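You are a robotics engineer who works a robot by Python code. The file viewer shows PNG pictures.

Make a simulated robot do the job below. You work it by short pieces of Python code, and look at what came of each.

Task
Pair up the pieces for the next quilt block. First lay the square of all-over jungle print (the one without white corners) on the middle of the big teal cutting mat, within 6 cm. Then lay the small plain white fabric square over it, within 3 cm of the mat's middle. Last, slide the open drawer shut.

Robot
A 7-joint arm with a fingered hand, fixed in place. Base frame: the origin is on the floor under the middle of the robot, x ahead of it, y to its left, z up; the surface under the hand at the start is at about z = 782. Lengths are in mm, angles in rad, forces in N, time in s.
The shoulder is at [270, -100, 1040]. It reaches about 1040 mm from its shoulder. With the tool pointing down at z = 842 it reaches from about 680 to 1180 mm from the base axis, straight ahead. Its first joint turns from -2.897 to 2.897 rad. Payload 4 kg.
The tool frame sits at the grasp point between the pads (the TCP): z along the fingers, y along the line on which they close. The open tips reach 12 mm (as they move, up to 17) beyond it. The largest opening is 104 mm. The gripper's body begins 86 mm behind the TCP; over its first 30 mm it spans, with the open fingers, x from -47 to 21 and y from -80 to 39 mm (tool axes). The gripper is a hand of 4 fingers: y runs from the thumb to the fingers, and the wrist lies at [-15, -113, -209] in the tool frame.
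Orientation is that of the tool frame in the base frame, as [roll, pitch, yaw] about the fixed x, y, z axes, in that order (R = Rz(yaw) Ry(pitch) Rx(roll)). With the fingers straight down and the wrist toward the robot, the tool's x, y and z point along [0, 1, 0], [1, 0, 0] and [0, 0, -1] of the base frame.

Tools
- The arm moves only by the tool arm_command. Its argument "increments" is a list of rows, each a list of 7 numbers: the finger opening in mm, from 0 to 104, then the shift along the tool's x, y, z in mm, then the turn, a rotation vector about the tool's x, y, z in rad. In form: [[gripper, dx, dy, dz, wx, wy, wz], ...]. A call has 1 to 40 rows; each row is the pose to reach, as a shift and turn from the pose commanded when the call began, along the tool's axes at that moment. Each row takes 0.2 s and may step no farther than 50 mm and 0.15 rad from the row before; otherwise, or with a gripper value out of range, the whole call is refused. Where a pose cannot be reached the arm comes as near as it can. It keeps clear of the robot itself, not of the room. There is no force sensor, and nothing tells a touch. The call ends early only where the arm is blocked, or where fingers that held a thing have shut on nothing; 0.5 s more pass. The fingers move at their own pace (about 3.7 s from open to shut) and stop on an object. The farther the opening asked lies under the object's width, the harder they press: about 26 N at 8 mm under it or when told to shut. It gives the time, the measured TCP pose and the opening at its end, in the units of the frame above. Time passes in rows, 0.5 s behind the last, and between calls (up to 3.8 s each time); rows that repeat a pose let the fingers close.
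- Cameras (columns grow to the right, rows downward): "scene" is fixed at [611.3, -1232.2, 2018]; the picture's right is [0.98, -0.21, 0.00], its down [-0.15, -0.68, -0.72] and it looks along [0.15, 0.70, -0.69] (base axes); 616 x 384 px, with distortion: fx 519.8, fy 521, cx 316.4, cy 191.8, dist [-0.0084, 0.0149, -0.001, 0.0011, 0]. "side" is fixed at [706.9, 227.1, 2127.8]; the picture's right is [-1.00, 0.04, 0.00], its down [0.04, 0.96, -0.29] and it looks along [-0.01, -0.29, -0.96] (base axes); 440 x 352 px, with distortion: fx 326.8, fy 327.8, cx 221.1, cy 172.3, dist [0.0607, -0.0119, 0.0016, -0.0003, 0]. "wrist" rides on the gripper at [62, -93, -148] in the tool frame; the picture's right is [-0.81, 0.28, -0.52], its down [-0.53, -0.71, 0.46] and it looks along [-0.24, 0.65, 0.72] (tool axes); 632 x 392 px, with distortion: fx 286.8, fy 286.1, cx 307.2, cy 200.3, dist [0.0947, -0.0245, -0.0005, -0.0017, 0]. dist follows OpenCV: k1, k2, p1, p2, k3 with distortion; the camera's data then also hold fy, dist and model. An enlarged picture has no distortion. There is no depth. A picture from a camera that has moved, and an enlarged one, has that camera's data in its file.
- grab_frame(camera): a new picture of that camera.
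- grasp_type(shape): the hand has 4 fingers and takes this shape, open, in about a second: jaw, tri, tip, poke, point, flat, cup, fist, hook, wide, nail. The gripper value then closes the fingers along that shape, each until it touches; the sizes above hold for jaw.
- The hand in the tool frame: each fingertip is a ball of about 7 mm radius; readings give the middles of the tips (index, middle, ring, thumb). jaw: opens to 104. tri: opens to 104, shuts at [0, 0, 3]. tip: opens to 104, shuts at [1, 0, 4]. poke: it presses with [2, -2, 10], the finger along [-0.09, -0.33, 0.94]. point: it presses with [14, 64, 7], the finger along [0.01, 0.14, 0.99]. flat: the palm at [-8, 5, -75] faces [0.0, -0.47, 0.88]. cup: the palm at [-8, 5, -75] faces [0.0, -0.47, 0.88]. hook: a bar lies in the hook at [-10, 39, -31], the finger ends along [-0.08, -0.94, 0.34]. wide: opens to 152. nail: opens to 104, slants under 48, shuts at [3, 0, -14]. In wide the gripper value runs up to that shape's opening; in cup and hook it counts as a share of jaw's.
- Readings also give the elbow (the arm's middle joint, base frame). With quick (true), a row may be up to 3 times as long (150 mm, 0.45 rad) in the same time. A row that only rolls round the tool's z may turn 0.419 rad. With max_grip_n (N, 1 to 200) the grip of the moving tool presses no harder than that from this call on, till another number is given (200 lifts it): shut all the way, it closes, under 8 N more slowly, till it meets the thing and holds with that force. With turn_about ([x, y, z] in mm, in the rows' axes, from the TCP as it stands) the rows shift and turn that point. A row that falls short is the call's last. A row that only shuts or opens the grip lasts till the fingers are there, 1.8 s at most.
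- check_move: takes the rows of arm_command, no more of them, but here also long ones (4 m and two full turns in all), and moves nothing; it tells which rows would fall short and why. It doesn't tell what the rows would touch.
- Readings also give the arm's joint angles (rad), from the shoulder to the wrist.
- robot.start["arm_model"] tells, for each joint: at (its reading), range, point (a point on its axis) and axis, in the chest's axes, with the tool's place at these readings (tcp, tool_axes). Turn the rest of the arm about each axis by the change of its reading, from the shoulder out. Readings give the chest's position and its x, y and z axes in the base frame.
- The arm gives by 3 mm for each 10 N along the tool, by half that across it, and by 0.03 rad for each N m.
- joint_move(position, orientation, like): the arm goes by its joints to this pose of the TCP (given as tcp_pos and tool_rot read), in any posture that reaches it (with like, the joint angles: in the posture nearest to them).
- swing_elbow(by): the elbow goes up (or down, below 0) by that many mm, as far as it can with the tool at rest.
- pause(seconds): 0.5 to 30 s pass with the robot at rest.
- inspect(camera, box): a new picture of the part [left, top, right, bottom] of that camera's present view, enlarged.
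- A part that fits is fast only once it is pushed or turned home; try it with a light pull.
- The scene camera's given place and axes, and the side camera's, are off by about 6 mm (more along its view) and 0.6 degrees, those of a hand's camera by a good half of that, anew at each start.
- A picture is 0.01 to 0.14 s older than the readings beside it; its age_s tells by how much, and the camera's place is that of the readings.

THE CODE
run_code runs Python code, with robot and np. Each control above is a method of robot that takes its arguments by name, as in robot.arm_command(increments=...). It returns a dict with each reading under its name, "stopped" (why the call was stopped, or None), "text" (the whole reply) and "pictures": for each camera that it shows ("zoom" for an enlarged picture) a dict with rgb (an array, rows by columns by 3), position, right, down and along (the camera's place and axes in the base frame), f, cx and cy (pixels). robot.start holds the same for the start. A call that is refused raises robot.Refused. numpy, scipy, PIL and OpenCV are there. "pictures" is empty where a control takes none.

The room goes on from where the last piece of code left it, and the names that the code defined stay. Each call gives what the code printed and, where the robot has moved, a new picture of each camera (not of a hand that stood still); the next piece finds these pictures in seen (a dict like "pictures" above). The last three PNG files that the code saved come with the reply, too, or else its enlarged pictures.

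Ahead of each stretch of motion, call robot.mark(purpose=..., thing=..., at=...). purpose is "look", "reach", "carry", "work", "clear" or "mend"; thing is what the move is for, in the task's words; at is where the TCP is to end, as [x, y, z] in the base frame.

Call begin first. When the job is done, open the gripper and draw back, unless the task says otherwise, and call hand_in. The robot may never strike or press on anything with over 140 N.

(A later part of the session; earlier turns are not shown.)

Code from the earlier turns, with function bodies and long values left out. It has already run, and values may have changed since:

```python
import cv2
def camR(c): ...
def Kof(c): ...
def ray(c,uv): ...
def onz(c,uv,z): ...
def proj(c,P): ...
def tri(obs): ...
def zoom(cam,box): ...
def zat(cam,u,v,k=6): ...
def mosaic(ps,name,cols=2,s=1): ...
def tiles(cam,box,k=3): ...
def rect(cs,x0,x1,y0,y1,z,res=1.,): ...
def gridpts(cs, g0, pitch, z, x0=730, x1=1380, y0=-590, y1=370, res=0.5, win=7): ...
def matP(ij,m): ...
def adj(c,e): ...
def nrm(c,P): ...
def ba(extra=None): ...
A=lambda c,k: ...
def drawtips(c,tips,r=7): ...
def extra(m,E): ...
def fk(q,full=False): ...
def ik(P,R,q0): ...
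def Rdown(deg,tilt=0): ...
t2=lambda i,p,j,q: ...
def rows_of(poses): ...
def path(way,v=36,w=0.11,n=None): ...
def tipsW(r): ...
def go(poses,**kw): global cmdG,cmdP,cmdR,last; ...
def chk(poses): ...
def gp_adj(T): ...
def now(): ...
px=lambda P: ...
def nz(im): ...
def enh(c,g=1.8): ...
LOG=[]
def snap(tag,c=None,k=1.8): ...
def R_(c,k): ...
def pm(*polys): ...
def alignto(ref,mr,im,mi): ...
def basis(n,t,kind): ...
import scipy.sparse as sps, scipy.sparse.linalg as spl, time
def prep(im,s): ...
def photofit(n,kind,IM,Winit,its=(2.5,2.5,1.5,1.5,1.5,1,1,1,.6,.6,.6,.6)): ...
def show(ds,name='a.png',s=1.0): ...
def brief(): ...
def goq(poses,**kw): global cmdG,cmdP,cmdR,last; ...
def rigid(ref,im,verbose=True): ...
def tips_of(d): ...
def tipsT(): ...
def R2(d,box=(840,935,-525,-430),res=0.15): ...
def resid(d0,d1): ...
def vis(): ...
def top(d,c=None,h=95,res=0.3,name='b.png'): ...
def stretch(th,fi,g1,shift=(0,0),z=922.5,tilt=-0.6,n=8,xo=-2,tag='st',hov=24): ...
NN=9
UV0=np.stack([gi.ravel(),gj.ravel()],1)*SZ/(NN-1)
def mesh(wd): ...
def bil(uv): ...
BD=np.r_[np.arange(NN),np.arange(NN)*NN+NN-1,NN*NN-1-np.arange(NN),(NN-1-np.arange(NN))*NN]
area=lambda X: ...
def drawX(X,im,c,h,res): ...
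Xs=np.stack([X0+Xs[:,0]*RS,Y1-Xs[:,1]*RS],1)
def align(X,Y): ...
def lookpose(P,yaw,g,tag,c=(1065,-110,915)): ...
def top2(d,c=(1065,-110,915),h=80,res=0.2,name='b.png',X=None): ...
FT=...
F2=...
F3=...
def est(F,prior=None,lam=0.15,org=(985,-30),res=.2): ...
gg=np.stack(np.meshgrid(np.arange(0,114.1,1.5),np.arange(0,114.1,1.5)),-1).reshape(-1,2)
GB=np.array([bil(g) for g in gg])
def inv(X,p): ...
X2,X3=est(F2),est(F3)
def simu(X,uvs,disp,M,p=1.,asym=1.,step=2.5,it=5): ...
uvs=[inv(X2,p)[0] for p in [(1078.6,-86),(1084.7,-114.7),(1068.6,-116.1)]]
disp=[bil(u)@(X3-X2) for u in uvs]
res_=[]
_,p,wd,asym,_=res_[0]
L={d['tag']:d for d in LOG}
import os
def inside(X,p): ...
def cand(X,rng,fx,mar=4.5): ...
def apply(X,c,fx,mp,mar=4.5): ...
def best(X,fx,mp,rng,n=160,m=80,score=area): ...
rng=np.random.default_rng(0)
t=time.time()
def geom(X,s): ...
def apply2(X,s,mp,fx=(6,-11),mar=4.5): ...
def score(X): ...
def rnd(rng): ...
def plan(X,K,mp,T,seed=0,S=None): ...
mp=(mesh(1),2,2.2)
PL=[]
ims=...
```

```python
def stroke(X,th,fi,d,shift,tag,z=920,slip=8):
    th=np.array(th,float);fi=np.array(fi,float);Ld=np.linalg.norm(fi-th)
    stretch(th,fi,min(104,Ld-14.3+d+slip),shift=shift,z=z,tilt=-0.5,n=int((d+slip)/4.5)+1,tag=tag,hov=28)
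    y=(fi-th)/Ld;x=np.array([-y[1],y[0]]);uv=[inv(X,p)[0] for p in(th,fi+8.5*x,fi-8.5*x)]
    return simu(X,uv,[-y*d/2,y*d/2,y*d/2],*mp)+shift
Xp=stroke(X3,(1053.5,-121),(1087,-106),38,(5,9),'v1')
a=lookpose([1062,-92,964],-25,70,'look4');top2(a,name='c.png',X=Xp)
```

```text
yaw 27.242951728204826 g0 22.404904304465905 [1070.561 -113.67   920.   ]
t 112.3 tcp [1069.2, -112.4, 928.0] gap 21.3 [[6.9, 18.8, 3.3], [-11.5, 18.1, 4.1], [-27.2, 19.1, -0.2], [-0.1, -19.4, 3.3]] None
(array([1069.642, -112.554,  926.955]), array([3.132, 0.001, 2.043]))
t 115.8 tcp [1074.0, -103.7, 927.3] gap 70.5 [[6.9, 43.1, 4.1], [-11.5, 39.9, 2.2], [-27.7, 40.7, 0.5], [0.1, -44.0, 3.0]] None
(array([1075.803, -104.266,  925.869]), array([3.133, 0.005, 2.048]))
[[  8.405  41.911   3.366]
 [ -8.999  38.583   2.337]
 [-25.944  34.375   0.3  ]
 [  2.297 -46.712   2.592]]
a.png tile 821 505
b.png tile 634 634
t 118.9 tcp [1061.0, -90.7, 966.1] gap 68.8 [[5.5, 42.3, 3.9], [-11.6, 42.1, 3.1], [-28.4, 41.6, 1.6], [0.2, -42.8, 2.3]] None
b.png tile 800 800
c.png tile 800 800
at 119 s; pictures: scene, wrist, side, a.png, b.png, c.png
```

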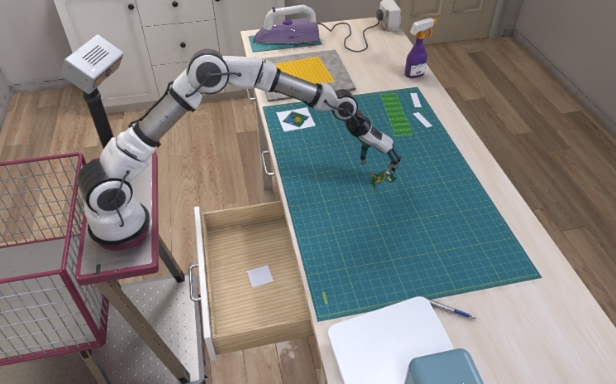

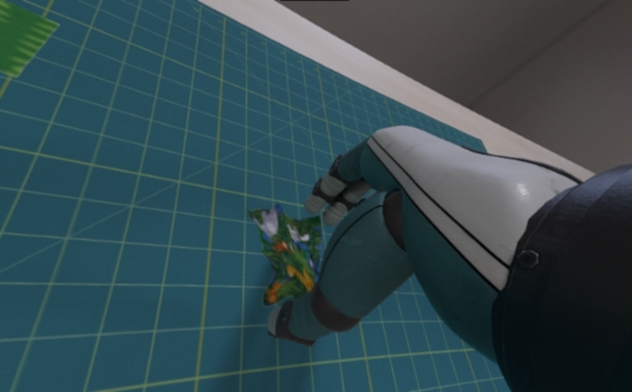

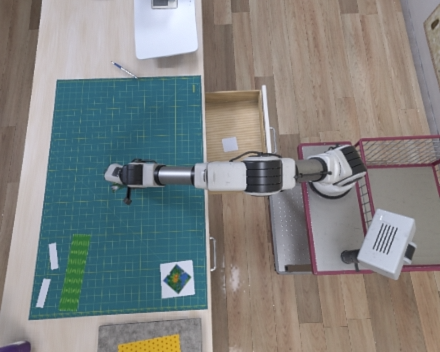

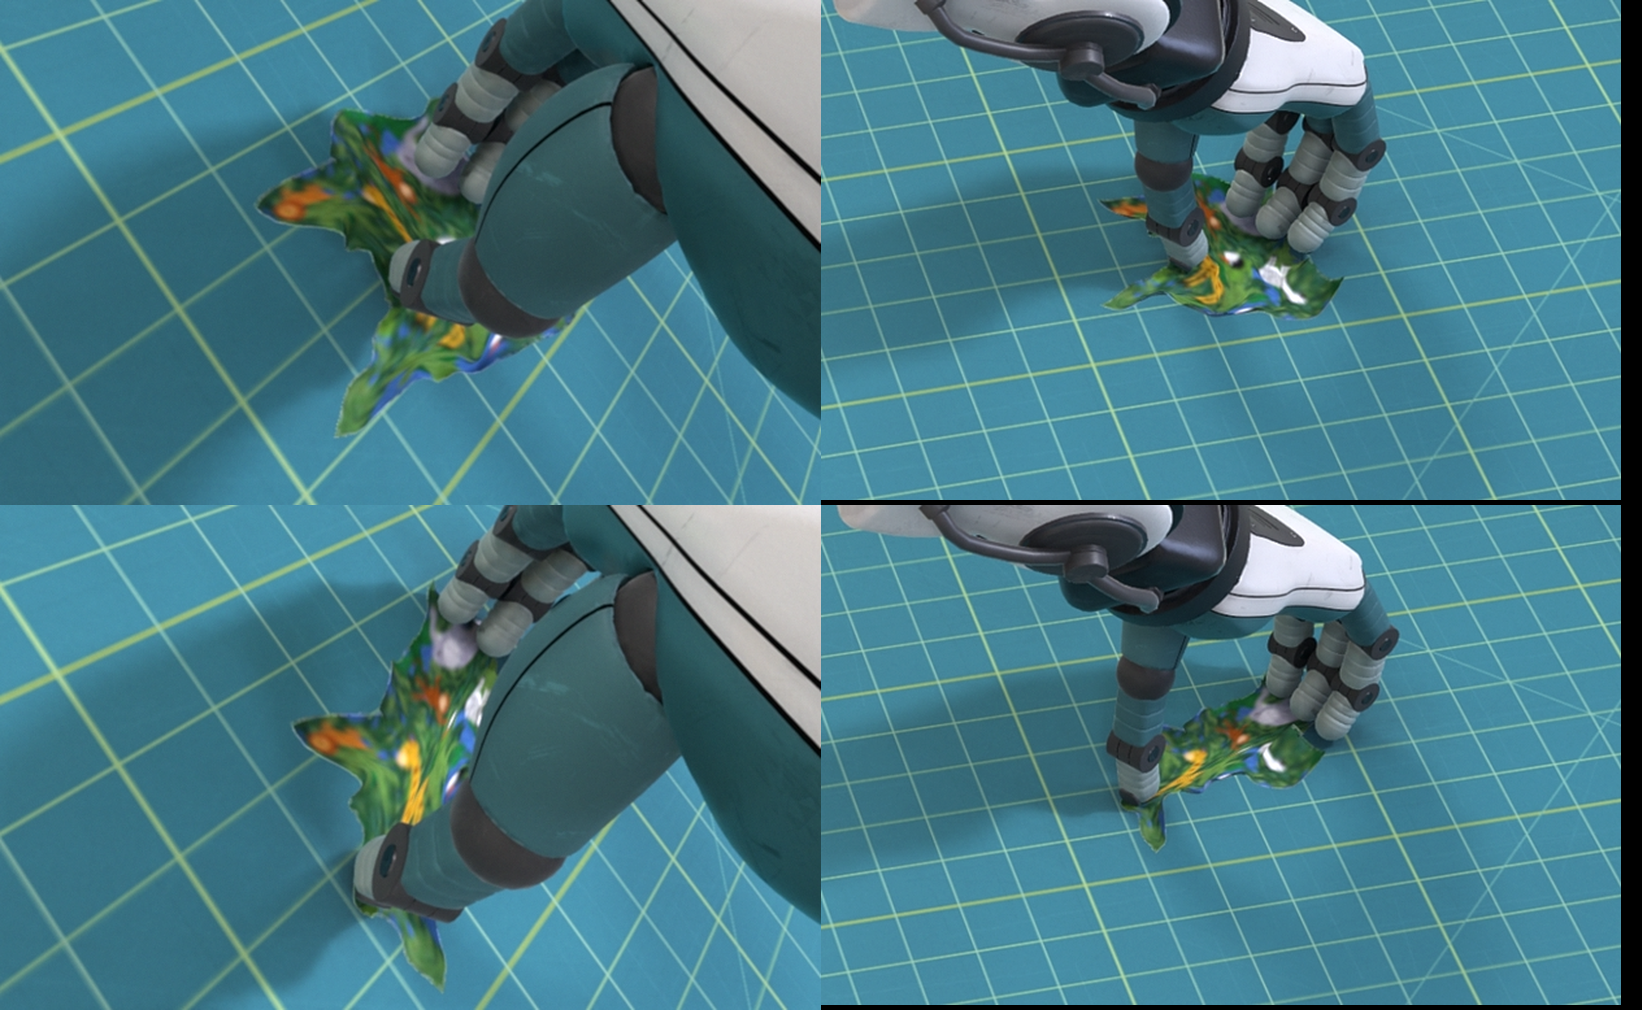

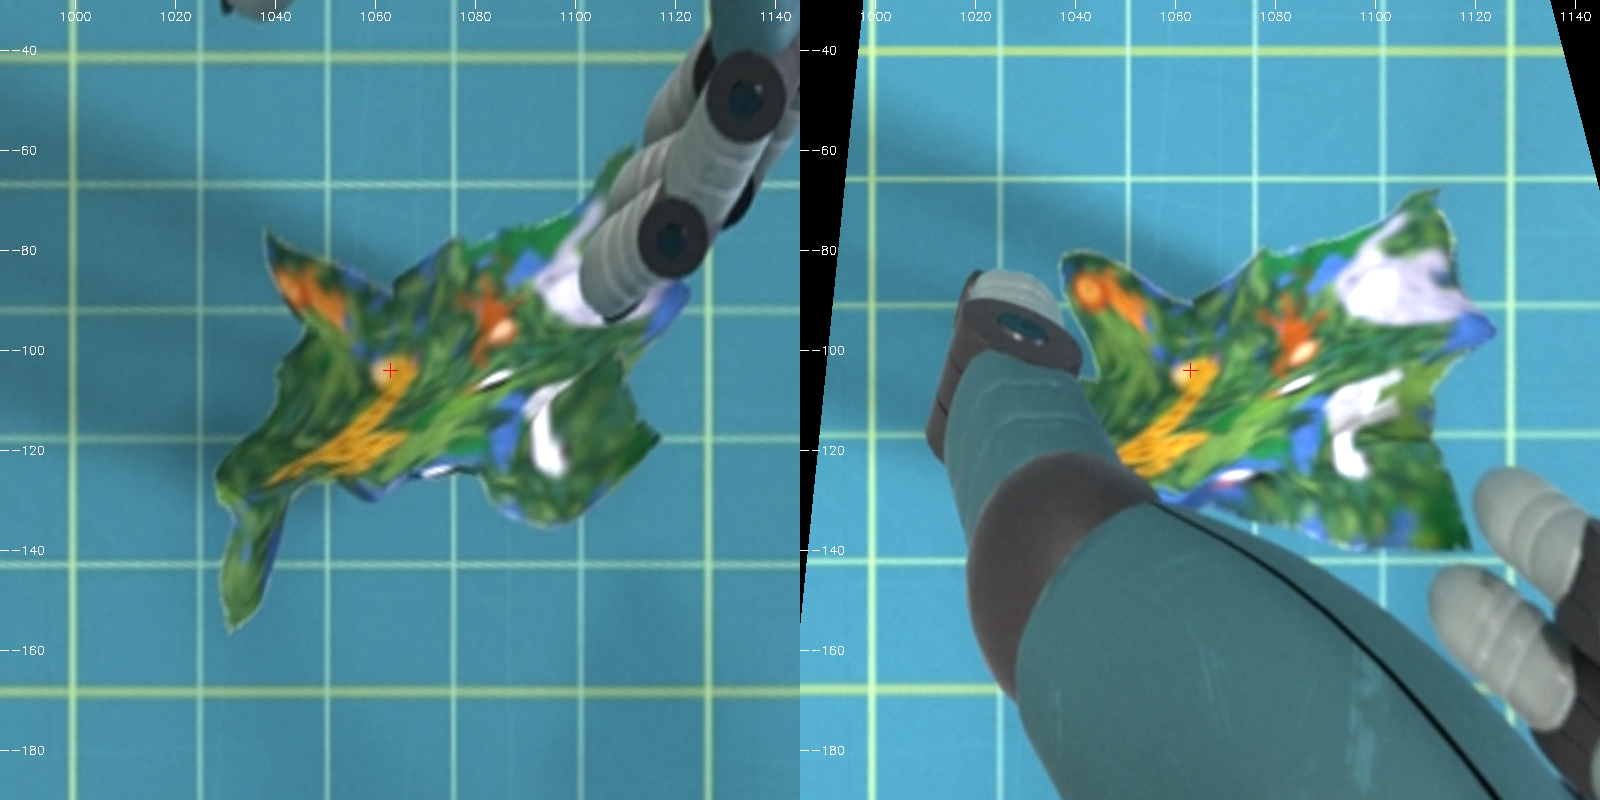

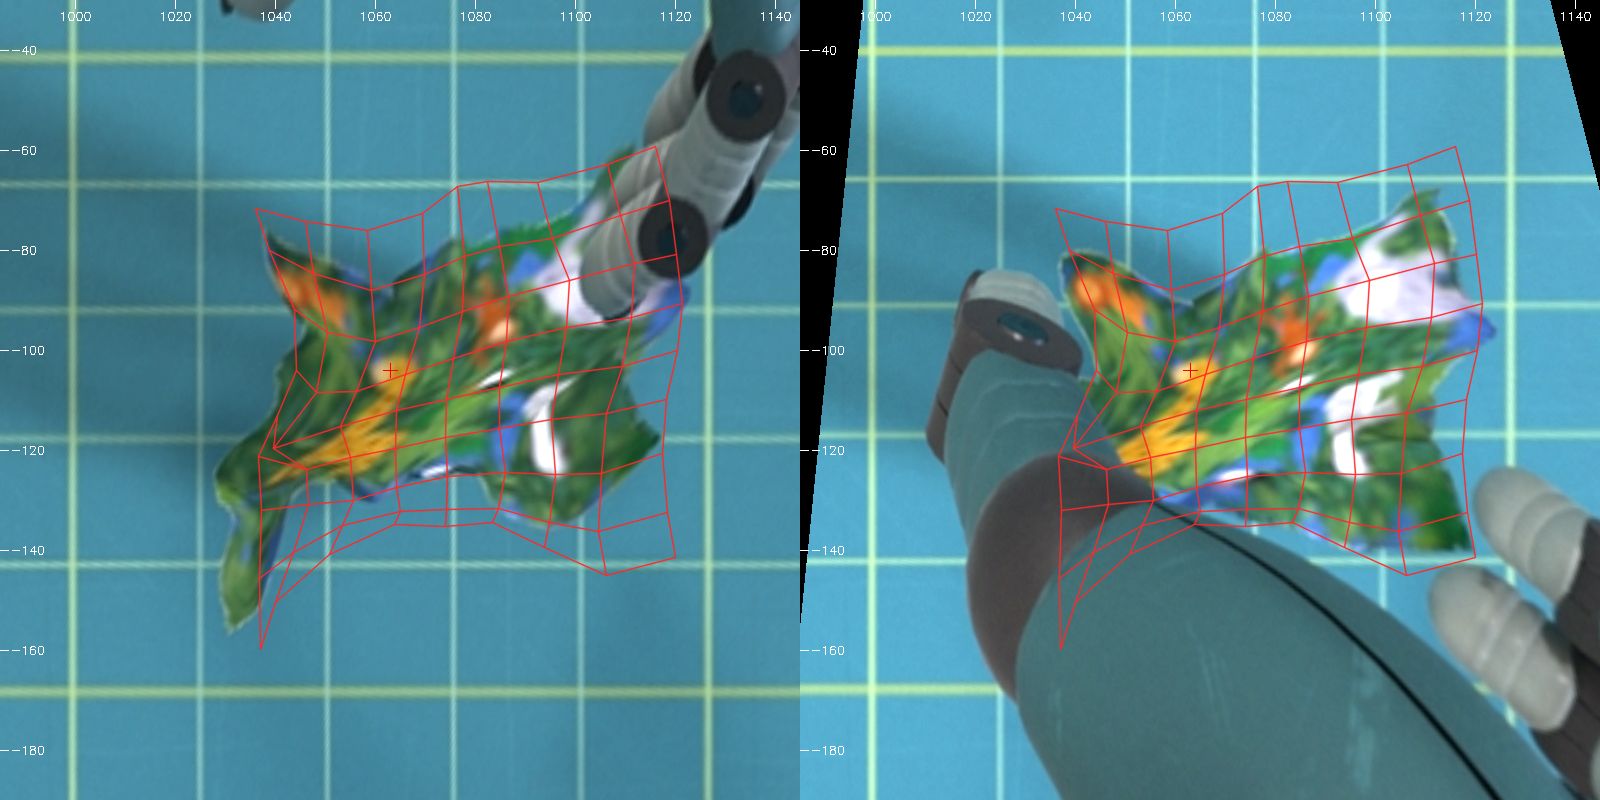

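```python
F4=dict(C00=(230,633),C10=(265,250),C11=(636,168),C01=(665,490),L=(290,289),Lr=(340,320),Gh=(381,374),Gs=(355,430),Gr=(404,438),Gf=(268,483),Gb=(335,478),Mf=(503,342),T=(495,383),T2=(437,473),Zh=(553,465),Zb=(535,402),Zf=(585,380),El=(568,293),Et=(602,212),Er=(630,320),B1=(526,270),B2=(672,320),B3=(506,445),tg=(228,490),lb=(268,570),lg=(325,485),rb=(350,285),rg=(460,245),lb2=(590,522),tm=(262,420),tq=(285,360),bq=(625,410),lm=(480,490))
X4=est(F4);print(area(X4))
def met(X):
    P=X.reshape(NN,NN,2);a=P[1:-1,2:]-P[1:-1,:-2];b=P[2:,1:-1]-P[:-2,1:-1];d1=P[2:,2:]-P[:-2,:-2];d2=P[2:,:-2]-P[:-2,2:]
    f=lambda x,l: np.linalg.norm(x,axis=2)[1:-1,1:-1].mean()/l
    return np.round([f(a,28.5),f(b,28.5),f(d1,40.3),f(d2,40.3)],2)
for X in(Xs,X2,X3,X4): print(met(X))
def mesh2(wd1,wd2,w2):
    Ed=[];w=[]
    for j in range(NN):
        for i in range(NN):
            k=j*NN+i
            if i<NN-1: Ed.append((k,k+1));w.append(1)
            if j<NN-1: Ed.append((k,k+NN));w.append(1)
            if i<NN-1 and j<NN-1: Ed+=[(k,k+NN+1),(k+1,k+NN)];w+=[wd1,wd2]
            if i<NN-2: Ed.append((k,k+2));w.append(w2)
            if j<NN-2: Ed.append((k,k+2*NN));w.append(w2)
    Ed=np.array(Ed);return Ed,np.array(w,float),np.linalg.norm(UV0[Ed[:,0]]-UV0[Ed[:,1]],axis=1)
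QD=np.array([(j*NN+i,j*NN+i+1,j*NN+i+NN+1,j*NN+i+NN) for j in range(NN-1) for i in range(NN-1)])
def sim2(X,uvs,disp,th,step=3,it=4):
    p,asym,q,wd1,wd2,w2,wa=th;Ed,w,L0=mesh2(wd1,wd2,w2);X=X.copy();disp=np.array(disp,float);n=max(2,int(np.linalg.norm(np.ptp(disp,axis=0))/step))
    C=np.kron(np.array([bil(u) for u in uvs]),np.eye(2));CC=3e3*C.T@C;rhs=3e3*C.T@(disp/n).ravel();ar=np.arange(len(Ed));dl=np.full(len(Ed),.2);aq=np.arange(len(QD));da=np.ones(len(QD))
    sg=np.sign(cv2.contourArea(X[BD].astype(np.float32),True));dx=np.zeros(2*NN*NN)
    for s in range(n):
        Y=X+dx.reshape(-1,2)/2
        D=Y[Ed[:,1]]-Y[Ed[:,0]];D/=np.linalg.norm(D,axis=1)[:,None]+1e-9;l=np.linalg.norm(X[Ed[:,1]]-X[Ed[:,0]],axis=1)
        J=np.zeros((len(Ed),NN*NN,2));J[ar,Ed[:,1]]=D;J[ar,Ed[:,0]]=-D;J=J.reshape(len(Ed),-1);act=l>L0
        Ja=np.zeros((len(QD),NN*NN,2))
        for k in range(4):
            e=Y[QD[:,(k+1)%4]]-Y[QD[:,k-1]];Ja[aq,QD[:,k]]=sg*np.stack([e[:,1],-e[:,0]],1)/20
        Ja=Ja.reshape(len(QD),-1)
        for k in range(it):
            ww=w*(np.abs(dl)+.01)**(p-2)*.2**(2-p)*np.where(dl>0,1,1/asym)*np.clip(l/L0,.15,1)**q;pen=60.*act*(w>.05)
            dx=np.linalg.solve((J.T*(ww+pen))@J+(Ja.T*(wa*(da>0)))@Ja+CC+1e-3*np.eye(2*NN*NN),rhs+J.T@(pen*(L0-l)*np.where(l>L0,.3,1)))
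            dl=J@dx;act=l+dl>L0;da=Ja@dx
        X+=dx.reshape(-1,2)
    return X
TR=[]
for Xa,Xb,pts in[(X2,X3,[(1078.6,-86),(1084.7,-114.7),(1068.6,-116.1)]),(X3,X4,[(1051,-122.5),(1083.3,-98),(1091,-114.5)])]:
    uv=[inv(Xa,p)[0] for p in pts];TR.append((Xa,Xb,uv,[bil(u)@(Xb-Xa) for u in uv]))
Xf=align(UV0,Xs);uv=[(56,27),(51,84),(66,84)];TR.append((Xf,Xs,uv,[bil(u)@(Xs-Xf) for u in uv]))
def err(th): return np.array([np.sqrt(((align(sim2(a,uv,d,th),b)-b)**2).sum(1).mean()) for a,b,uv,d in TR])
rng=np.random.default_rng(1);t=time.time()
for name,mask in[('all',[1,1,1,1,1,1,1]),('noasym',[1,0,1,1,1,1,0]),('asym only',[1,1,0,1,1,1,0])]:
    z=np.array([1.7,1.*mask[1],0,0,0,-1,-1 if mask[6] else -20.]);dec=lambda z:(np.clip(z[0],1,2),np.exp(z[1]),z[2],*np.exp(z[3:]))
    e=err(dec(z));t=time.time()
    while time.time()-t<35:
        z2=z+rng.normal(0,1,7)*[.2,.5,.5,.5,.5,.8,.8]*np.array(mask)*(rng.random(7)<.5);e2=err(dec(z2))
        if e2.sum()<e.sum(): z,e=z2,e2
    print(name,np.round(dec(z),2),e,[round(area(sim2(a,uv,d,dec(z))),2) for a,b,uv,d in TR]);globals()['TH_'+name.split()[0]]=dec(z)
```

```text
0.3347619350474094
[0.95 0.75 0.89 0.82]
[0.43 0.76 0.71 0.53]
[0.77 0.46 0.64 0.63]
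[0.41 0.77 0.74 0.47]
all [ 2.    6.51 -0.38  1.19  0.41  0.05  0.33] [5.159 3.741 3.698] [0.32, 0.34, 0.86]
noasym [1.11 1.   3.34 2.08 2.14 0.   0.  ] [4.738 7.626 2.911] [0.41, 0.42, 0.87]
asym only [2.   7.36 0.   2.33 0.37 0.06 0.  ] [5.013 4.062 3.17 ] [0.34, 0.33, 0.86]
at 119 s; pictures: none, as the robot has not moved
```

```python
def apply2(X,s,mp,mar=4.):
    th_,fx=mp
    th,fi,yaw,Ld=geom(X,s);a=np.radians(yaw);y=np.array([np.cos(a),np.sin(a)]);x=np.array([-y[1],y[0]])
    pts=[th]+[th+Ld*y+f*x for f in fx]
    pen=sum(max(0,mar-inside(X,p)) for p in pts)*.01+max(0,-125-yaw,yaw-70)*.003+max(0,16-Ld)*.01
    uv=[inv(X,p)[0] for p in pts]
    mx=min(np.sqrt(max(np.sum((u-uv[0])**2)*.97**2-f*f,0)) for u,f in zip(uv[1:],fx));d=(min(mx,117)-Ld)*np.clip(s[4],0,1)
    if d<1: return X,0,pen
    return sim2(X,uv,[-y*d/2]+[y*d/2]*len(fx),th_,step=6,it=3),d,pen
ims=[]
for mp_ in[(TH_all,(6,-11,-28)),(TH_asym,(6,-11,-28)),(TH_asym,(6,-11))]:
    r=plan(X4,4,mp_,40,0);ims+=[drawX(X,np.zeros((200,200,3),np.uint8),X.mean(0),80,.8) for X in r[1]]
mosaic(ims,'a.png',5)
L={d['tag']:d for d in LOG}
mosaic([enh(L[t]['w'],2.2) for t in('fold shut','fold lifted','over middle','set down')],'b.png',2,1.5)
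```

```text
[107.7  93.9  24.3  95.3   0.7] th [1098.8  -75.6] fi [1095.7 -120.2] yaw -91 L 45 d 21 area 0.349 0.0
   [103.2  10.5  40.7 104.5   1. ] th [1051.6  -88.5] fi [1101.3 -115.8] yaw -26 L 57 d 48 area 0.392 0.016
   [32.8 10.9 94.5 66.1  1. ] th [1054.8 -117.5] fi [1081.5  -96.1] yaw 43 L 34 d 30 area 0.405 0.0
   [11.1 44.4 93.4 58.9  0.9] th [1073.2 -115.7] fi [1086.9  -87.1] yaw 69 L 32 d 40 area 0.522 0.03
f 0.41865645053163525
   [90.7 10.  49.4 98.3  0.8] th [1045.8  -99.5] fi [1102.5 -105.7] yaw -4 L 57 d 20 area 0.358 0.0
   [ 9.5 51.9 95.3 65.5  1. ] th [1071.6 -121.8] fi [1083.1  -93.3] yaw 73 L 31 d 26 area 0.397 0.036
   [107.7  65.1  18.1  95.1   0.7] th [1085.1  -73.7] fi [1105.7 -119.9] yaw -63 L 51 d 28 area 0.461 0.001
   [ 91.3   7.9  36.3 105.3   0.8] th [1051.8  -95.8] fi [1116.5 -113.3] yaw -13 L 67 d 33 area 0.517 0.001
f 0.42680264135080287
   [101.8  29.2  16.9 103.1   0.8] th [1057.6  -97.6] fi [1102.1 -124.4] yaw -28 L 52 d 45 area 0.409 0.011
   [99.9 56.5 24.7 93.6  1. ] th [1063.4  -91.8] fi [1111.8 -130.3] yaw -36 L 62 d 15 area 0.413 0.0
   [21.3 12.5 98.2 83.9  1. ] th [1053.4 -137.2] fi [1081.3  -92.8] yaw 61 L 53 d 48 area 0.542 0.0
   [101.7   9.2  32.  101.2   1. ] th [1042.4  -98.2] fi [1121.9 -121. ] yaw -14 L 83 d 30 area 0.636 0.0
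f 0.6107181315845136
a.png tile 200 200
b.png tile 948 583
at 119 s; pictures: a.png, b.png
```

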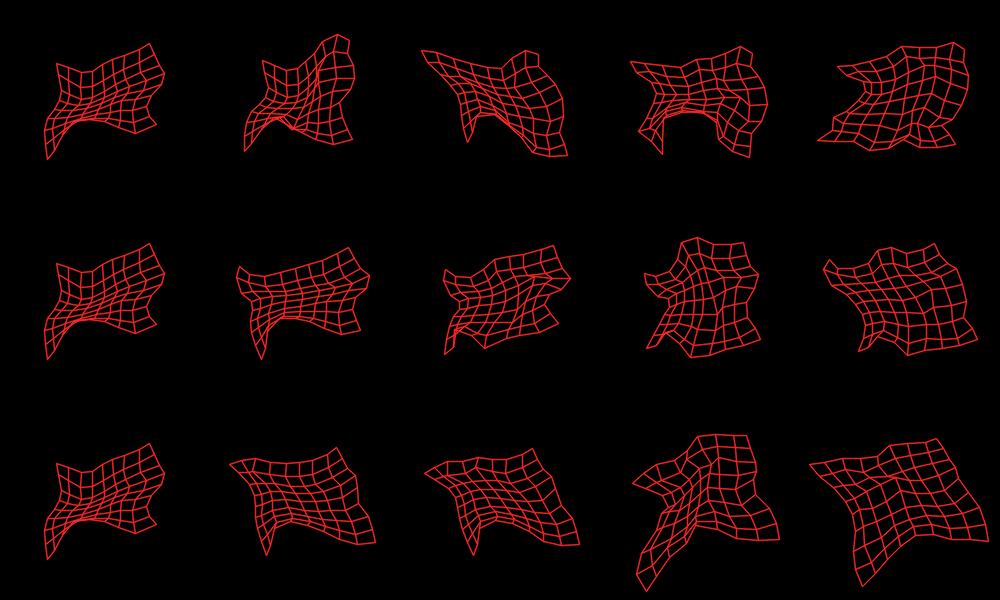

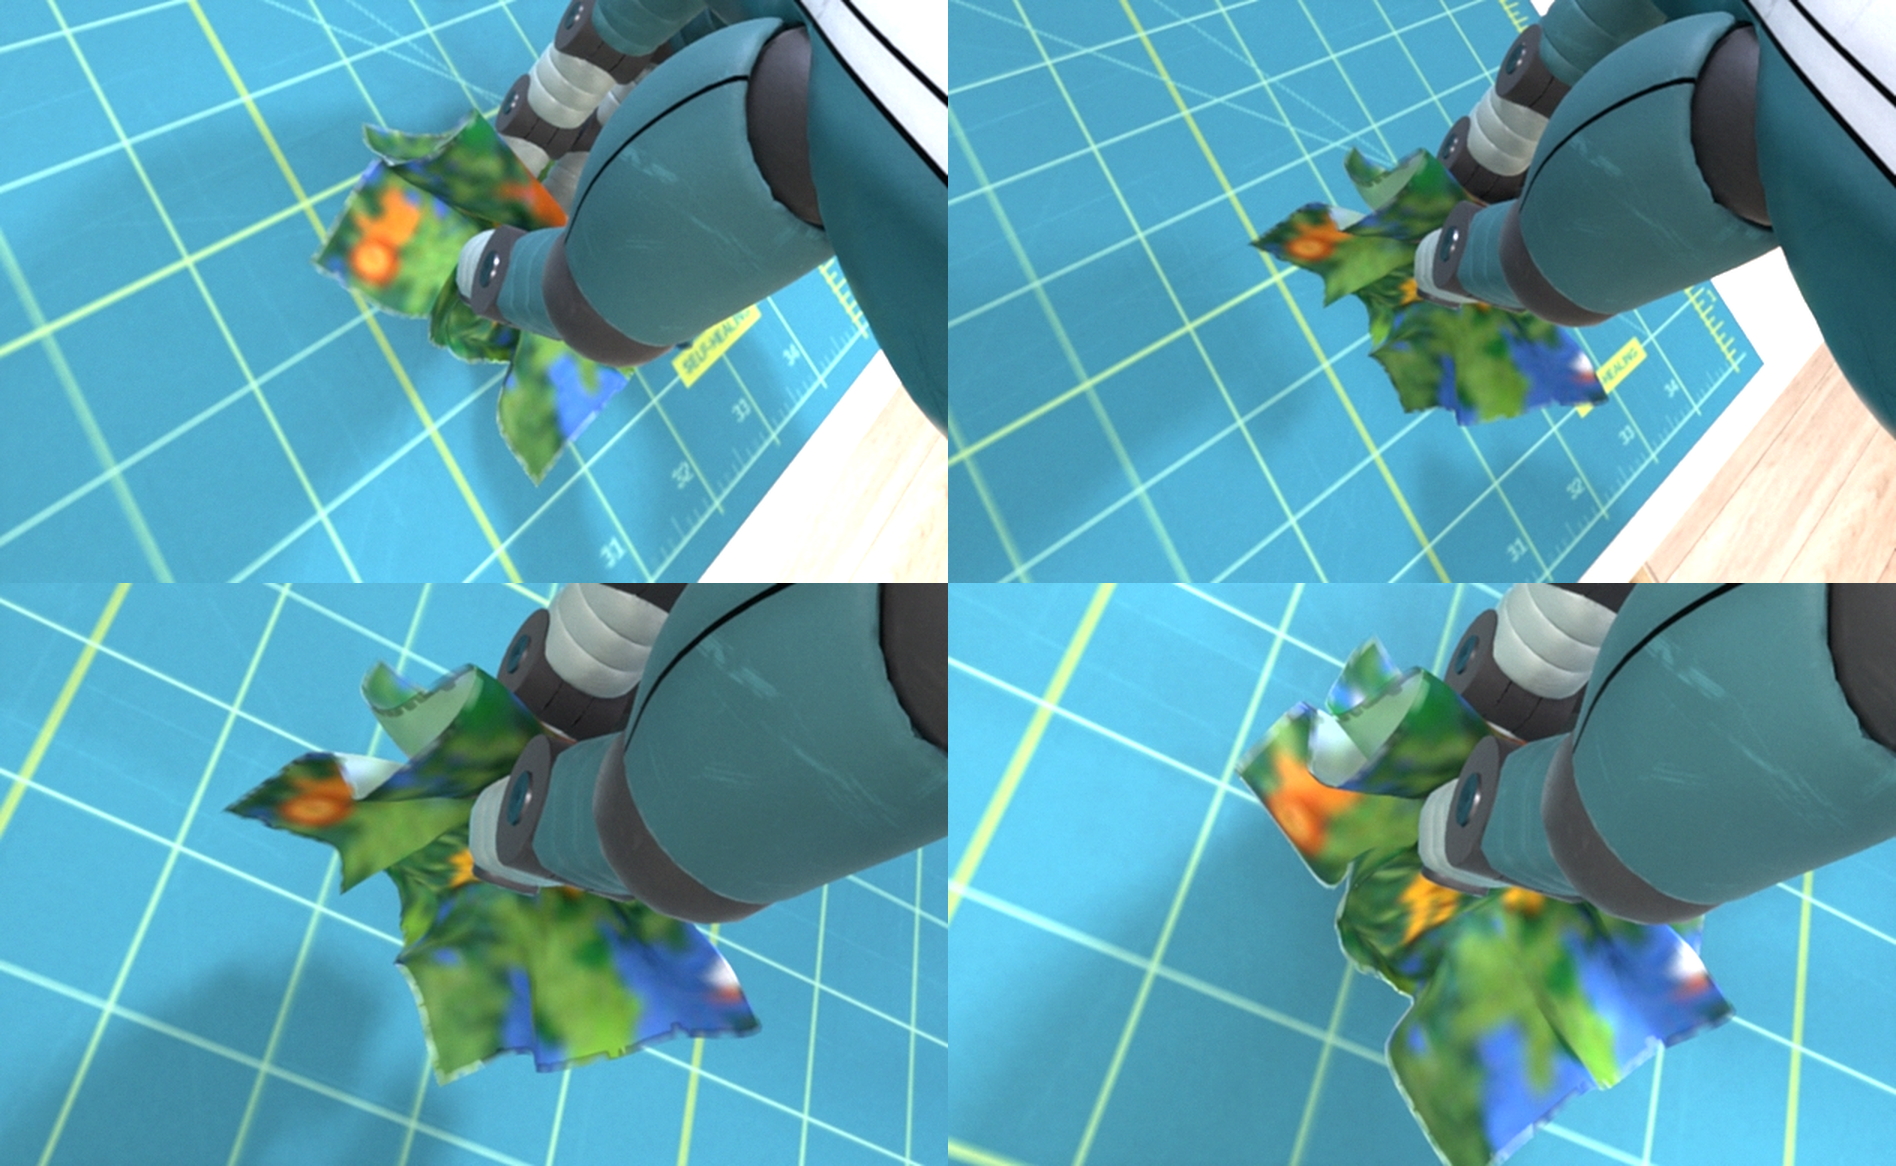

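```python
S_=r[0]
def run_fine(X,S,th_,fx=(6,-11),step=1.2):
    out=[]
    for s in S:
        th,fi,yaw,Ld=geom(X,s);a=np.radians(yaw);y=np.array([np.cos(a),np.sin(a)]);x=np.array([-y[1],y[0]])
        uv=[inv(X,p)[0] for p in [th]+[th+Ld*y+f*x for f in fx]]
        mx=min(np.sqrt(max(np.sum((u-uv[0])**2)*.97**2-f*f,0)) for u,f in zip(uv[1:],fx));d=(min(mx,117)-Ld)*np.clip(s[4],0,1)
        X=sim2(X,uv,[-y*d/2]+[y*d/2]*len(fx),th_,step=step,it=6);out.append(round(area(X),2))
    return out
print(run_fine(X4,S_,TH_asym),run_fine(X4,S_,TH_all),run_fine(X4,S_*3,TH_asym))
top2(LOG[20],c=(1085,-110,915),name='a.png');top2(LOG[18],c=(1085,-110,915),name='b.png');top2(LOG[17],c=(1085,-110,915),name='c.png')
```

```text
[0.4, 0.4, 0.33, 0.43] [0.35, 0.34, 0.29, 0.32] [0.4, 0.4, 0.33, 0.43, 0.43, 0.43, 0.36, 0.44, 0.43, 0.43, 0.37, 0.44]
a.png tile 800 800
b.png tile 800 800
c.png tile 800 800
at 119 s; pictures: a.png, b.png, c.png
```

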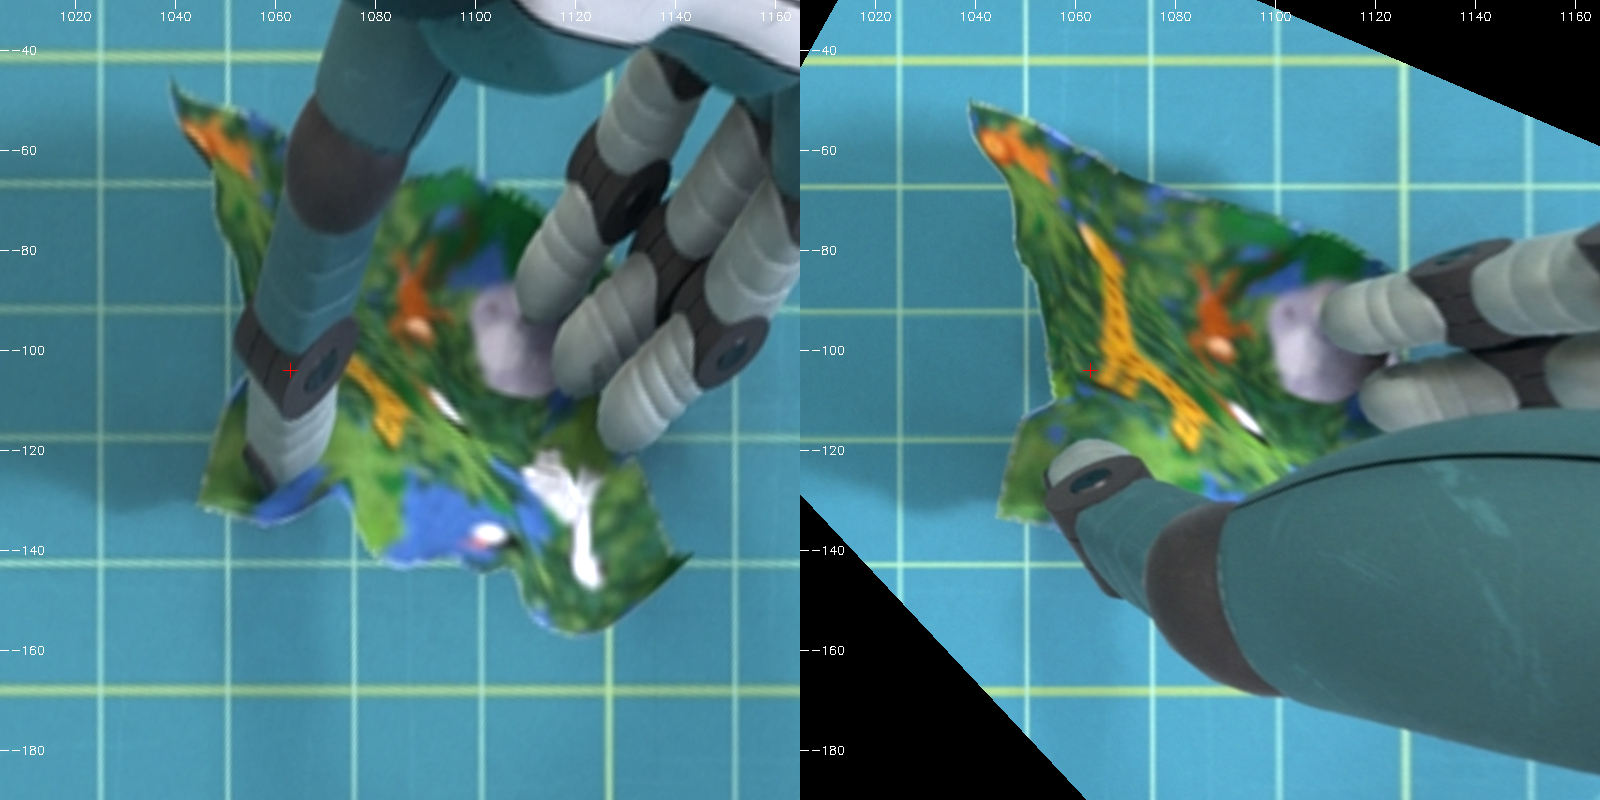

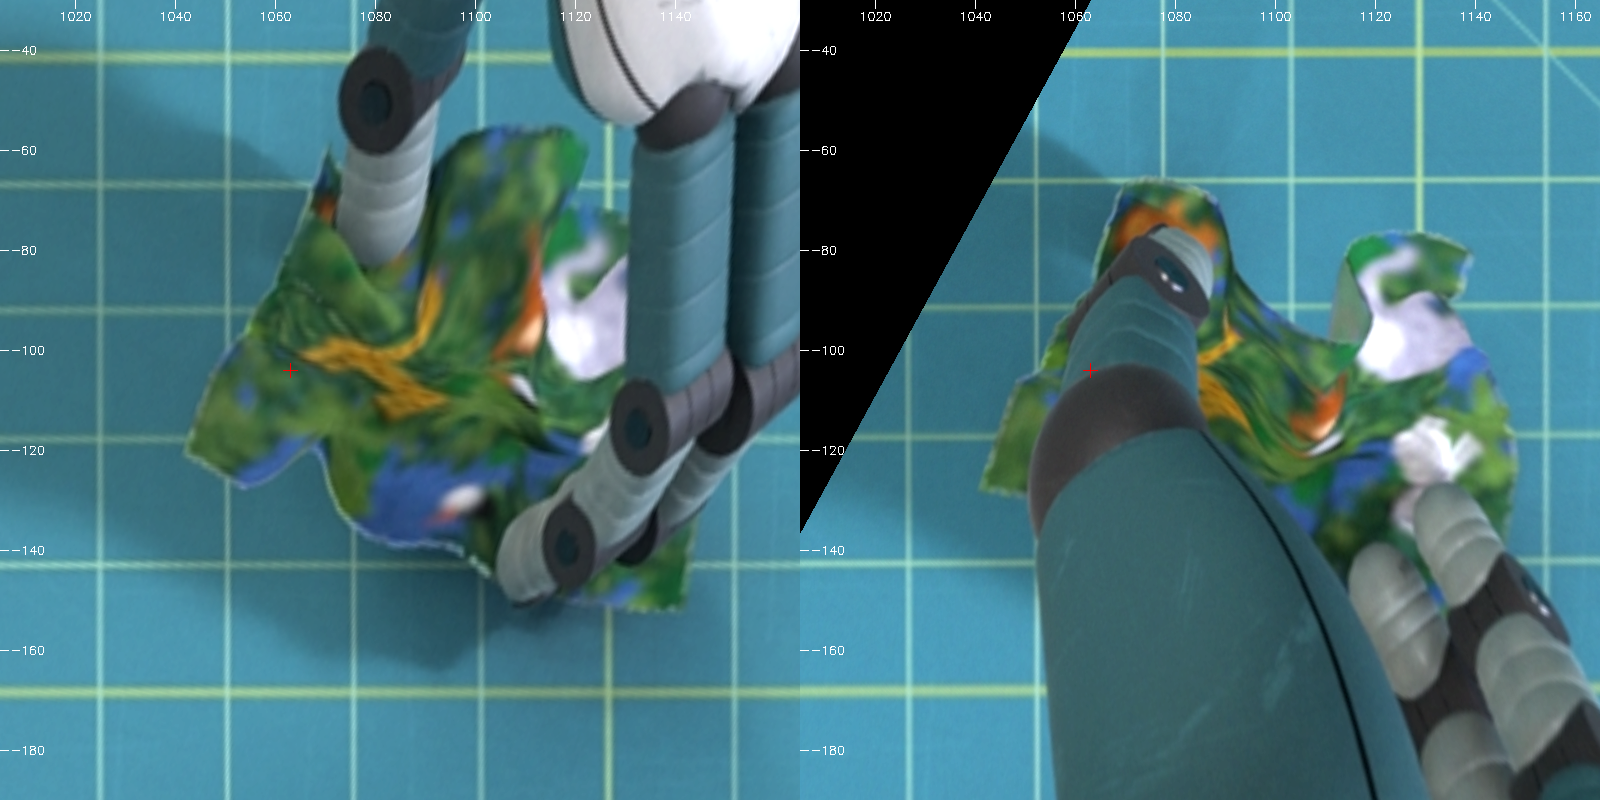

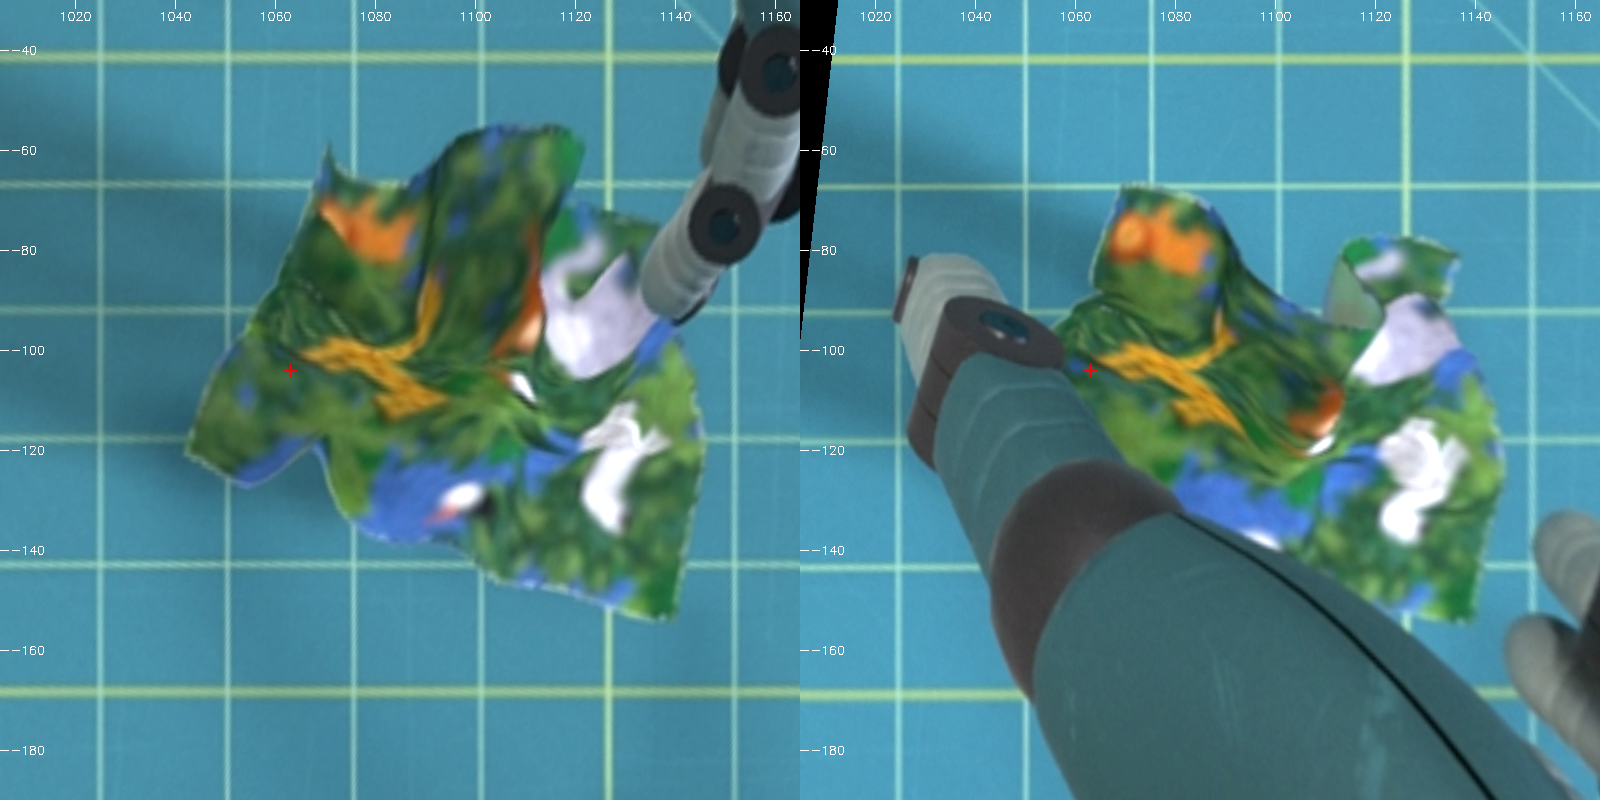

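```python
TRI=np.array([(q[k],q[(k+1)%4],q[k-1]) for q in QD for k in range(4)])
Dm=np.stack([UV0[TRI[:,1]]-UV0[TRI[:,0]],UV0[TRI[:,2]]-UV0[TRI[:,0]]],2);Di=np.linalg.inv(Dm)
GR=np.zeros((len(TRI),2,NN*NN));at=np.arange(len(TRI))
for k in(1,2):
    GR[at,:,TRI[:,k]]+=Di[:,k-1,:];GR[at,:,TRI[:,0]]-=Di[:,k-1,:]
def sim3(X,uvs,disp,th,step=2.5,it=4):
    la,sh,cmp_,e1,e2=th;Ed,w,L0=mesh2(1,1,0);dd=UV0[Ed[:,1]]-UV0[Ed[:,0]];pr=dd[:,0]*dd[:,1];L0=L0*np.where(pr>1,e1,np.where(pr<-1,e2,1));k=w>0;Ed,L0=Ed[k],L0[k]
    X=X.copy();disp=np.array(disp,float);n=max(2,int(np.linalg.norm(np.ptp(disp,axis=0))/step))
    C=np.kron(np.array([bil(u) for u in uvs]),np.eye(2));CC=3e3*C.T@C;rhs=3e3*C.T@(disp/n).ravel();ar=np.arange(len(Ed));dx=np.zeros(2*NN*NN);tr=np.ones(len(TRI))
    for s in range(n):
        Y=X+dx.reshape(-1,2)/2;F=GR@Y
        o=lambda a,b:(GR[:,a,:,None]*F[:,b,None,:]).reshape(len(TRI),-1)*7
        Euu,Evv,Euv=o(0,0),o(1,1),o(0,1)+o(1,0);Jt=Euu+Evv;Jd=Euu-Evv
        K=Jd.T@Jd+sh*Euv.T@Euv
        D=Y[Ed[:,1]]-Y[Ed[:,0]];D/=np.linalg.norm(D,axis=1)[:,None]+1e-9;l=np.linalg.norm(X[Ed[:,1]]-X[Ed[:,0]],axis=1)
        J=np.zeros((len(Ed),NN*NN,2));J[ar,Ed[:,1]]=D;J[ar,Ed[:,0]]=-D;J=J.reshape(len(Ed),-1);act=l>L0
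        for k in range(it):
            pen=40.*(1+la)*act
            dx=np.linalg.solve(K+(Jt.T*(la*np.where(tr>0,1,cmp_)))@Jt+(J.T*pen)@J+CC+1e-3*np.eye(2*NN*NN),rhs+J.T@(pen*(L0-l)*np.where(l>L0,.3,1)))
            act=l+J@dx>L0;tr=Jt@dx
        X+=dx.reshape(-1,2)
    return X
def err3(th): return np.array([np.sqrt(((align(sim3(a,uv,d,th),b)-b)**2).sum(1).mean()) for a,b,uv,d in TR])
out=[]
for la in(1.5,3,8,25):
    for sh in(.5,1,2):
        for cmp_ in(1,.1):
            th=(la,sh,cmp_,1.,1.);out.append(np.r_[th[:3],err3(th),[area(sim3(a,uv,d,th)) for a,b,uv,d in TR]])
print(np.array(out).round(2))
```

```text
[[ 1.5   0.5   1.    7.84  8.93  3.93  0.46  0.47  0.87]
 [ 1.5   0.5   0.1   8.01  8.72  3.45  0.44  0.45  0.8 ]
 [ 1.5   1.    1.    7.85  9.61  4.07  0.48  0.49  0.87]
 [ 1.5   1.    0.1   7.89  9.43  3.48  0.46  0.47  0.78]
 [ 1.5   2.    1.    7.92 10.08  4.24  0.49  0.5   0.86]
 [ 1.5   2.    0.1   7.88  9.91  4.05  0.47  0.48  0.76]
 [ 3.    0.5   1.    6.38  7.36  3.89  0.44  0.44  0.87]
 [ 3.    0.5   0.1   6.62  6.98  3.3   0.41  0.42  0.83]
 [ 3.    1.    1.    6.19  8.05  4.05  0.45  0.46  0.87]
 [ 3.    1.    0.1   6.27  7.75  3.63  0.42  0.44  0.83]
 [ 3.    2.    1.    6.11  8.56  4.18  0.45  0.47  0.87]
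 [ 3.    2.    0.1   6.07  8.31  3.86  0.43  0.45  0.82]
 [ 8.    0.5   1.    4.89  5.67  3.82  0.42  0.41  0.87]
 [ 8.    0.5   0.1   4.98  4.99  3.77  0.37  0.38  0.86]
 [ 8.    1.    1.    4.51  6.38  3.91  0.42  0.43  0.87]
 [ 8.    1.    0.1   4.31  5.78  3.96  0.39  0.4   0.86]
 [ 8.    2.    1.    4.33  6.98  4.04  0.42  0.44  0.87]
 [ 8.    2.    0.1   4.03  6.47  4.22  0.39  0.41  0.86]
 [25.    0.5   1.    4.43  4.79  3.97  0.4   0.39  0.87]
 [25.    0.5   0.1   4.66  4.02  3.78  0.34  0.34  0.87]
 [25.    1.    1.    4.    5.17  3.97  0.4   0.41  0.87]
 [25.    1.    0.1   3.6   4.37  4.    0.35  0.37  0.87]
 [25.    2.    1.    3.84  5.89  3.88  0.4   0.42  0.87]
 [25.    2.    0.1   3.4   5.22  4.04  0.35  0.38  0.87]]
at 119 s; pictures: none, as the robot has not moved
```

```python
MODS=[lambda X,u,d:sim2(X,u,d,TH_asym,step=2,it=5),lambda X,u,d:sim3(X,u,d,(25,1,.1,1,1),step=2.5,it=4),lambda X,u,d:sim3(X,u,d,(25,.5,1,1,1),step=2.5,it=4)]
def ap(X,s,mod,fx,mar=4.):
    th,fi,yaw,Ld=geom(X,s);a=np.radians(yaw);y=np.array([np.cos(a),np.sin(a)]);x=np.array([-y[1],y[0]])
    pts=[th]+[th+Ld*y+f*x for f in fx]
    if min(inside(X,p) for p in pts)<mar or not -130<yaw<75 or Ld<15: return None
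    uv=[inv(X,p)[0] for p in pts]
    mx=min(np.sqrt(max(np.sum((u-uv[0])**2)*.97**2-f*f,0)) for u,f in zip(uv[1:],fx));d=(min(mx,117)-Ld)*np.clip(s[4],0,1)
    if d<4: return None
    return mod(X,uv,[-y*d/2]+[y*d/2]*len(fx)),d
def greedy(X,mod,fx,T,rng):
    t=time.time();b=None
    while time.time()-t<T:
        s=np.r_[rng.uniform(0,114,4),rng.uniform(.2,1)] if b is None or time.time()-t<T*.6 else np.clip(b[1]+rng.normal(0,1,5)*[5,5,5,5,.1],0,[114]*4+[1])
        r=ap(X,s,mod,fx)
        if r and (b is None or score(r[0])>b[0]): b=(score(r[0]),s,r[0],r[1])
    return b
ims=[]
for mod in MODS:
    X=X4
    for k in range(5):
        b=greedy(X,mod,(6,-11,-28) if k else (6,-11),8,rng);th,fi,yaw,Ld=geom(X,b[1]);X=b[2]
        print(k,b[1].round(1),th.round(),fi.round(),round(yaw),round(Ld),round(b[3]),round(area(X),3));ims.append(drawX(X,np.zeros((200,200,3),np.uint8),X.mean(0),80,.8))
mosaic(ims,'a.png',5)
```

```text
0 [107.1  24.1  21.3 101.1   0.8] [1054.  -92.] [1100. -122.] -31 55 42 0.409
1 [103.1 105.3  78.3  98.4   1. ] [1104.  -80.] [1105.  -97.] -80 17 8 0.419
2 [52.1 11.9 86.7 43.1  1. ] [1045. -116.] [1061.  -99.] 53 24 18 0.437
3 [102.8  37.8  35.8  50.6   0.8] [1058.  -79.] [1076. -116.] -60 42 14 0.454
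4 [106.1  24.2  56.1 101.6   1. ] [1043.  -74.] [1113. -103.] -20 75 14 0.468
0 [106.2  49.   21.9  97.    0.5] [1070.  -91.] [1097. -122.] -46 41 28 0.389
1 [105.9 106.8  29.9  54.6   0.3] [1102.  -75.] [1078. -123.] -114 53 10 0.399
2 [105.5  24.8  70.8  53.1   0.3] [1048.  -92.] [1070. -107.] -30 26 5 0.403
3 [107.5  81.7  35.9  97.    0.2] [1084.  -80.] [1105. -121.] -60 46 4 0.406
4 [29.2 18.6 55.7 58.2  1. ] [1051. -136.] [1079. -116.] 38 35 10 0.437
0 [59.  12.6 74.  82.7  1. ] [1042. -117.] [1093.  -98.] 23 55 19 0.447
1 [73.4  9.7 27.6 34.3  1. ] [1037. -110.] [1057. -125.] -32 25 19 0.546
2 [77.9 58.5 24.8 64.7  1. ] [1071.  -90.] [1088. -120.] -56 35 14 0.586
3 [61.5 18.4 61.4 80.2  1. ] [1041. -116.] [1086.  -96.] 27 49 12 0.632
4 [104.4  54.4  43.6 101.4   1. ] [1057.  -72.] [1112.  -98.] -23 61 14 0.677
a.png tile 200 200
at 119 s; pictures: a.png
```

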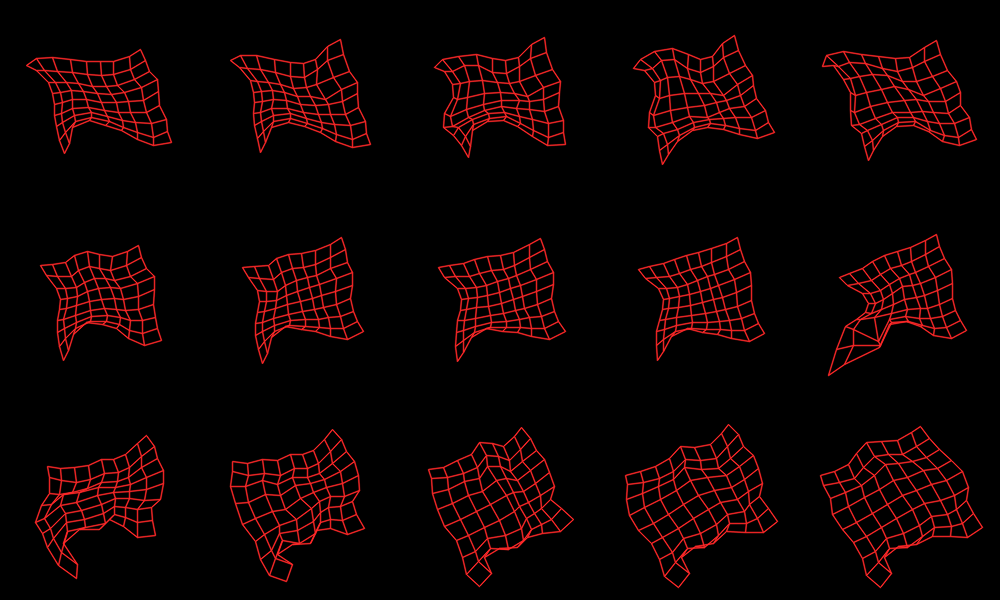

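```python
th=np.array([1059,-94.5]);fi=np.array([1102,-121.5]);Ld=np.linalg.norm(fi-th)
stretch(th,fi,Ld-14.3+36,shift=(-5,1),z=920,tilt=-0.5,n=2,tag='d3',hov=30)
y=(fi-th)/Ld;x=np.array([-y[1],y[0]]);uv=[inv(X4,p)[0] for p in(th,fi+8.5*x,fi-8.5*x)]
Xps=[m(X4,uv,[-y*15,y*15,y*15])+[-5,1] for m in MODS];print([area(X) for X in Xps])
a=lookpose([1040,-88,975],-15,70,'look5');top2(a,name='c.png',X=Xps[1])
```

```text
yaw -29.868104390473004 g0 36.47400909914441 [1081.748 -108.691  920.   ]
t 121.4 tcp [1080.7, -106.2, 927.1] gap 35.4 [[5.5, 21.4, 2.9], [-12.1, 22.6, 3.1], [-27.3, 21.4, 1.2], [-0.5, -22.7, 2.1]] None
(array([1079.776, -106.394,  925.766]), array([ 3.136, -0.005,  1.053]))
t 122.5 tcp [1077.5, -107.6, 928.9] gap 76.4 [[6.1, 47.1, 3.8], [-11.0, 47.4, 3.0], [-28.3, 42.7, 0.2], [0.7, -45.5, 3.3]] None
(array([1076.17 , -106.566,  924.892]), array([ 3.129, -0.005,  1.051]))
[[  7.638  42.004   3.367]
 [ -9.963  47.499   3.415]
 [-26.603  38.639  -0.663]
 [  0.861 -52.112   1.545]]
a.png tile 821 505
b.png tile 634 634
[0.39013987344708084, 0.37857067275815437, 0.3895927991867792]
t 125.8 tcp [1069.5, -104.2, 956.6] gap 71.9 [[6.3, 43.3, 4.4], [-10.3, 44.0, 3.4], [-27.7, 44.5, 0.4], [0.5, -44.2, 3.5]] stopped in row 4: the held thing left the tool; the commanded pose is now the measured one
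b.png tile 800 800
c.png tile 800 800
at 126 s; pictures: scene, wrist, side, a.png, b.png, c.png
```

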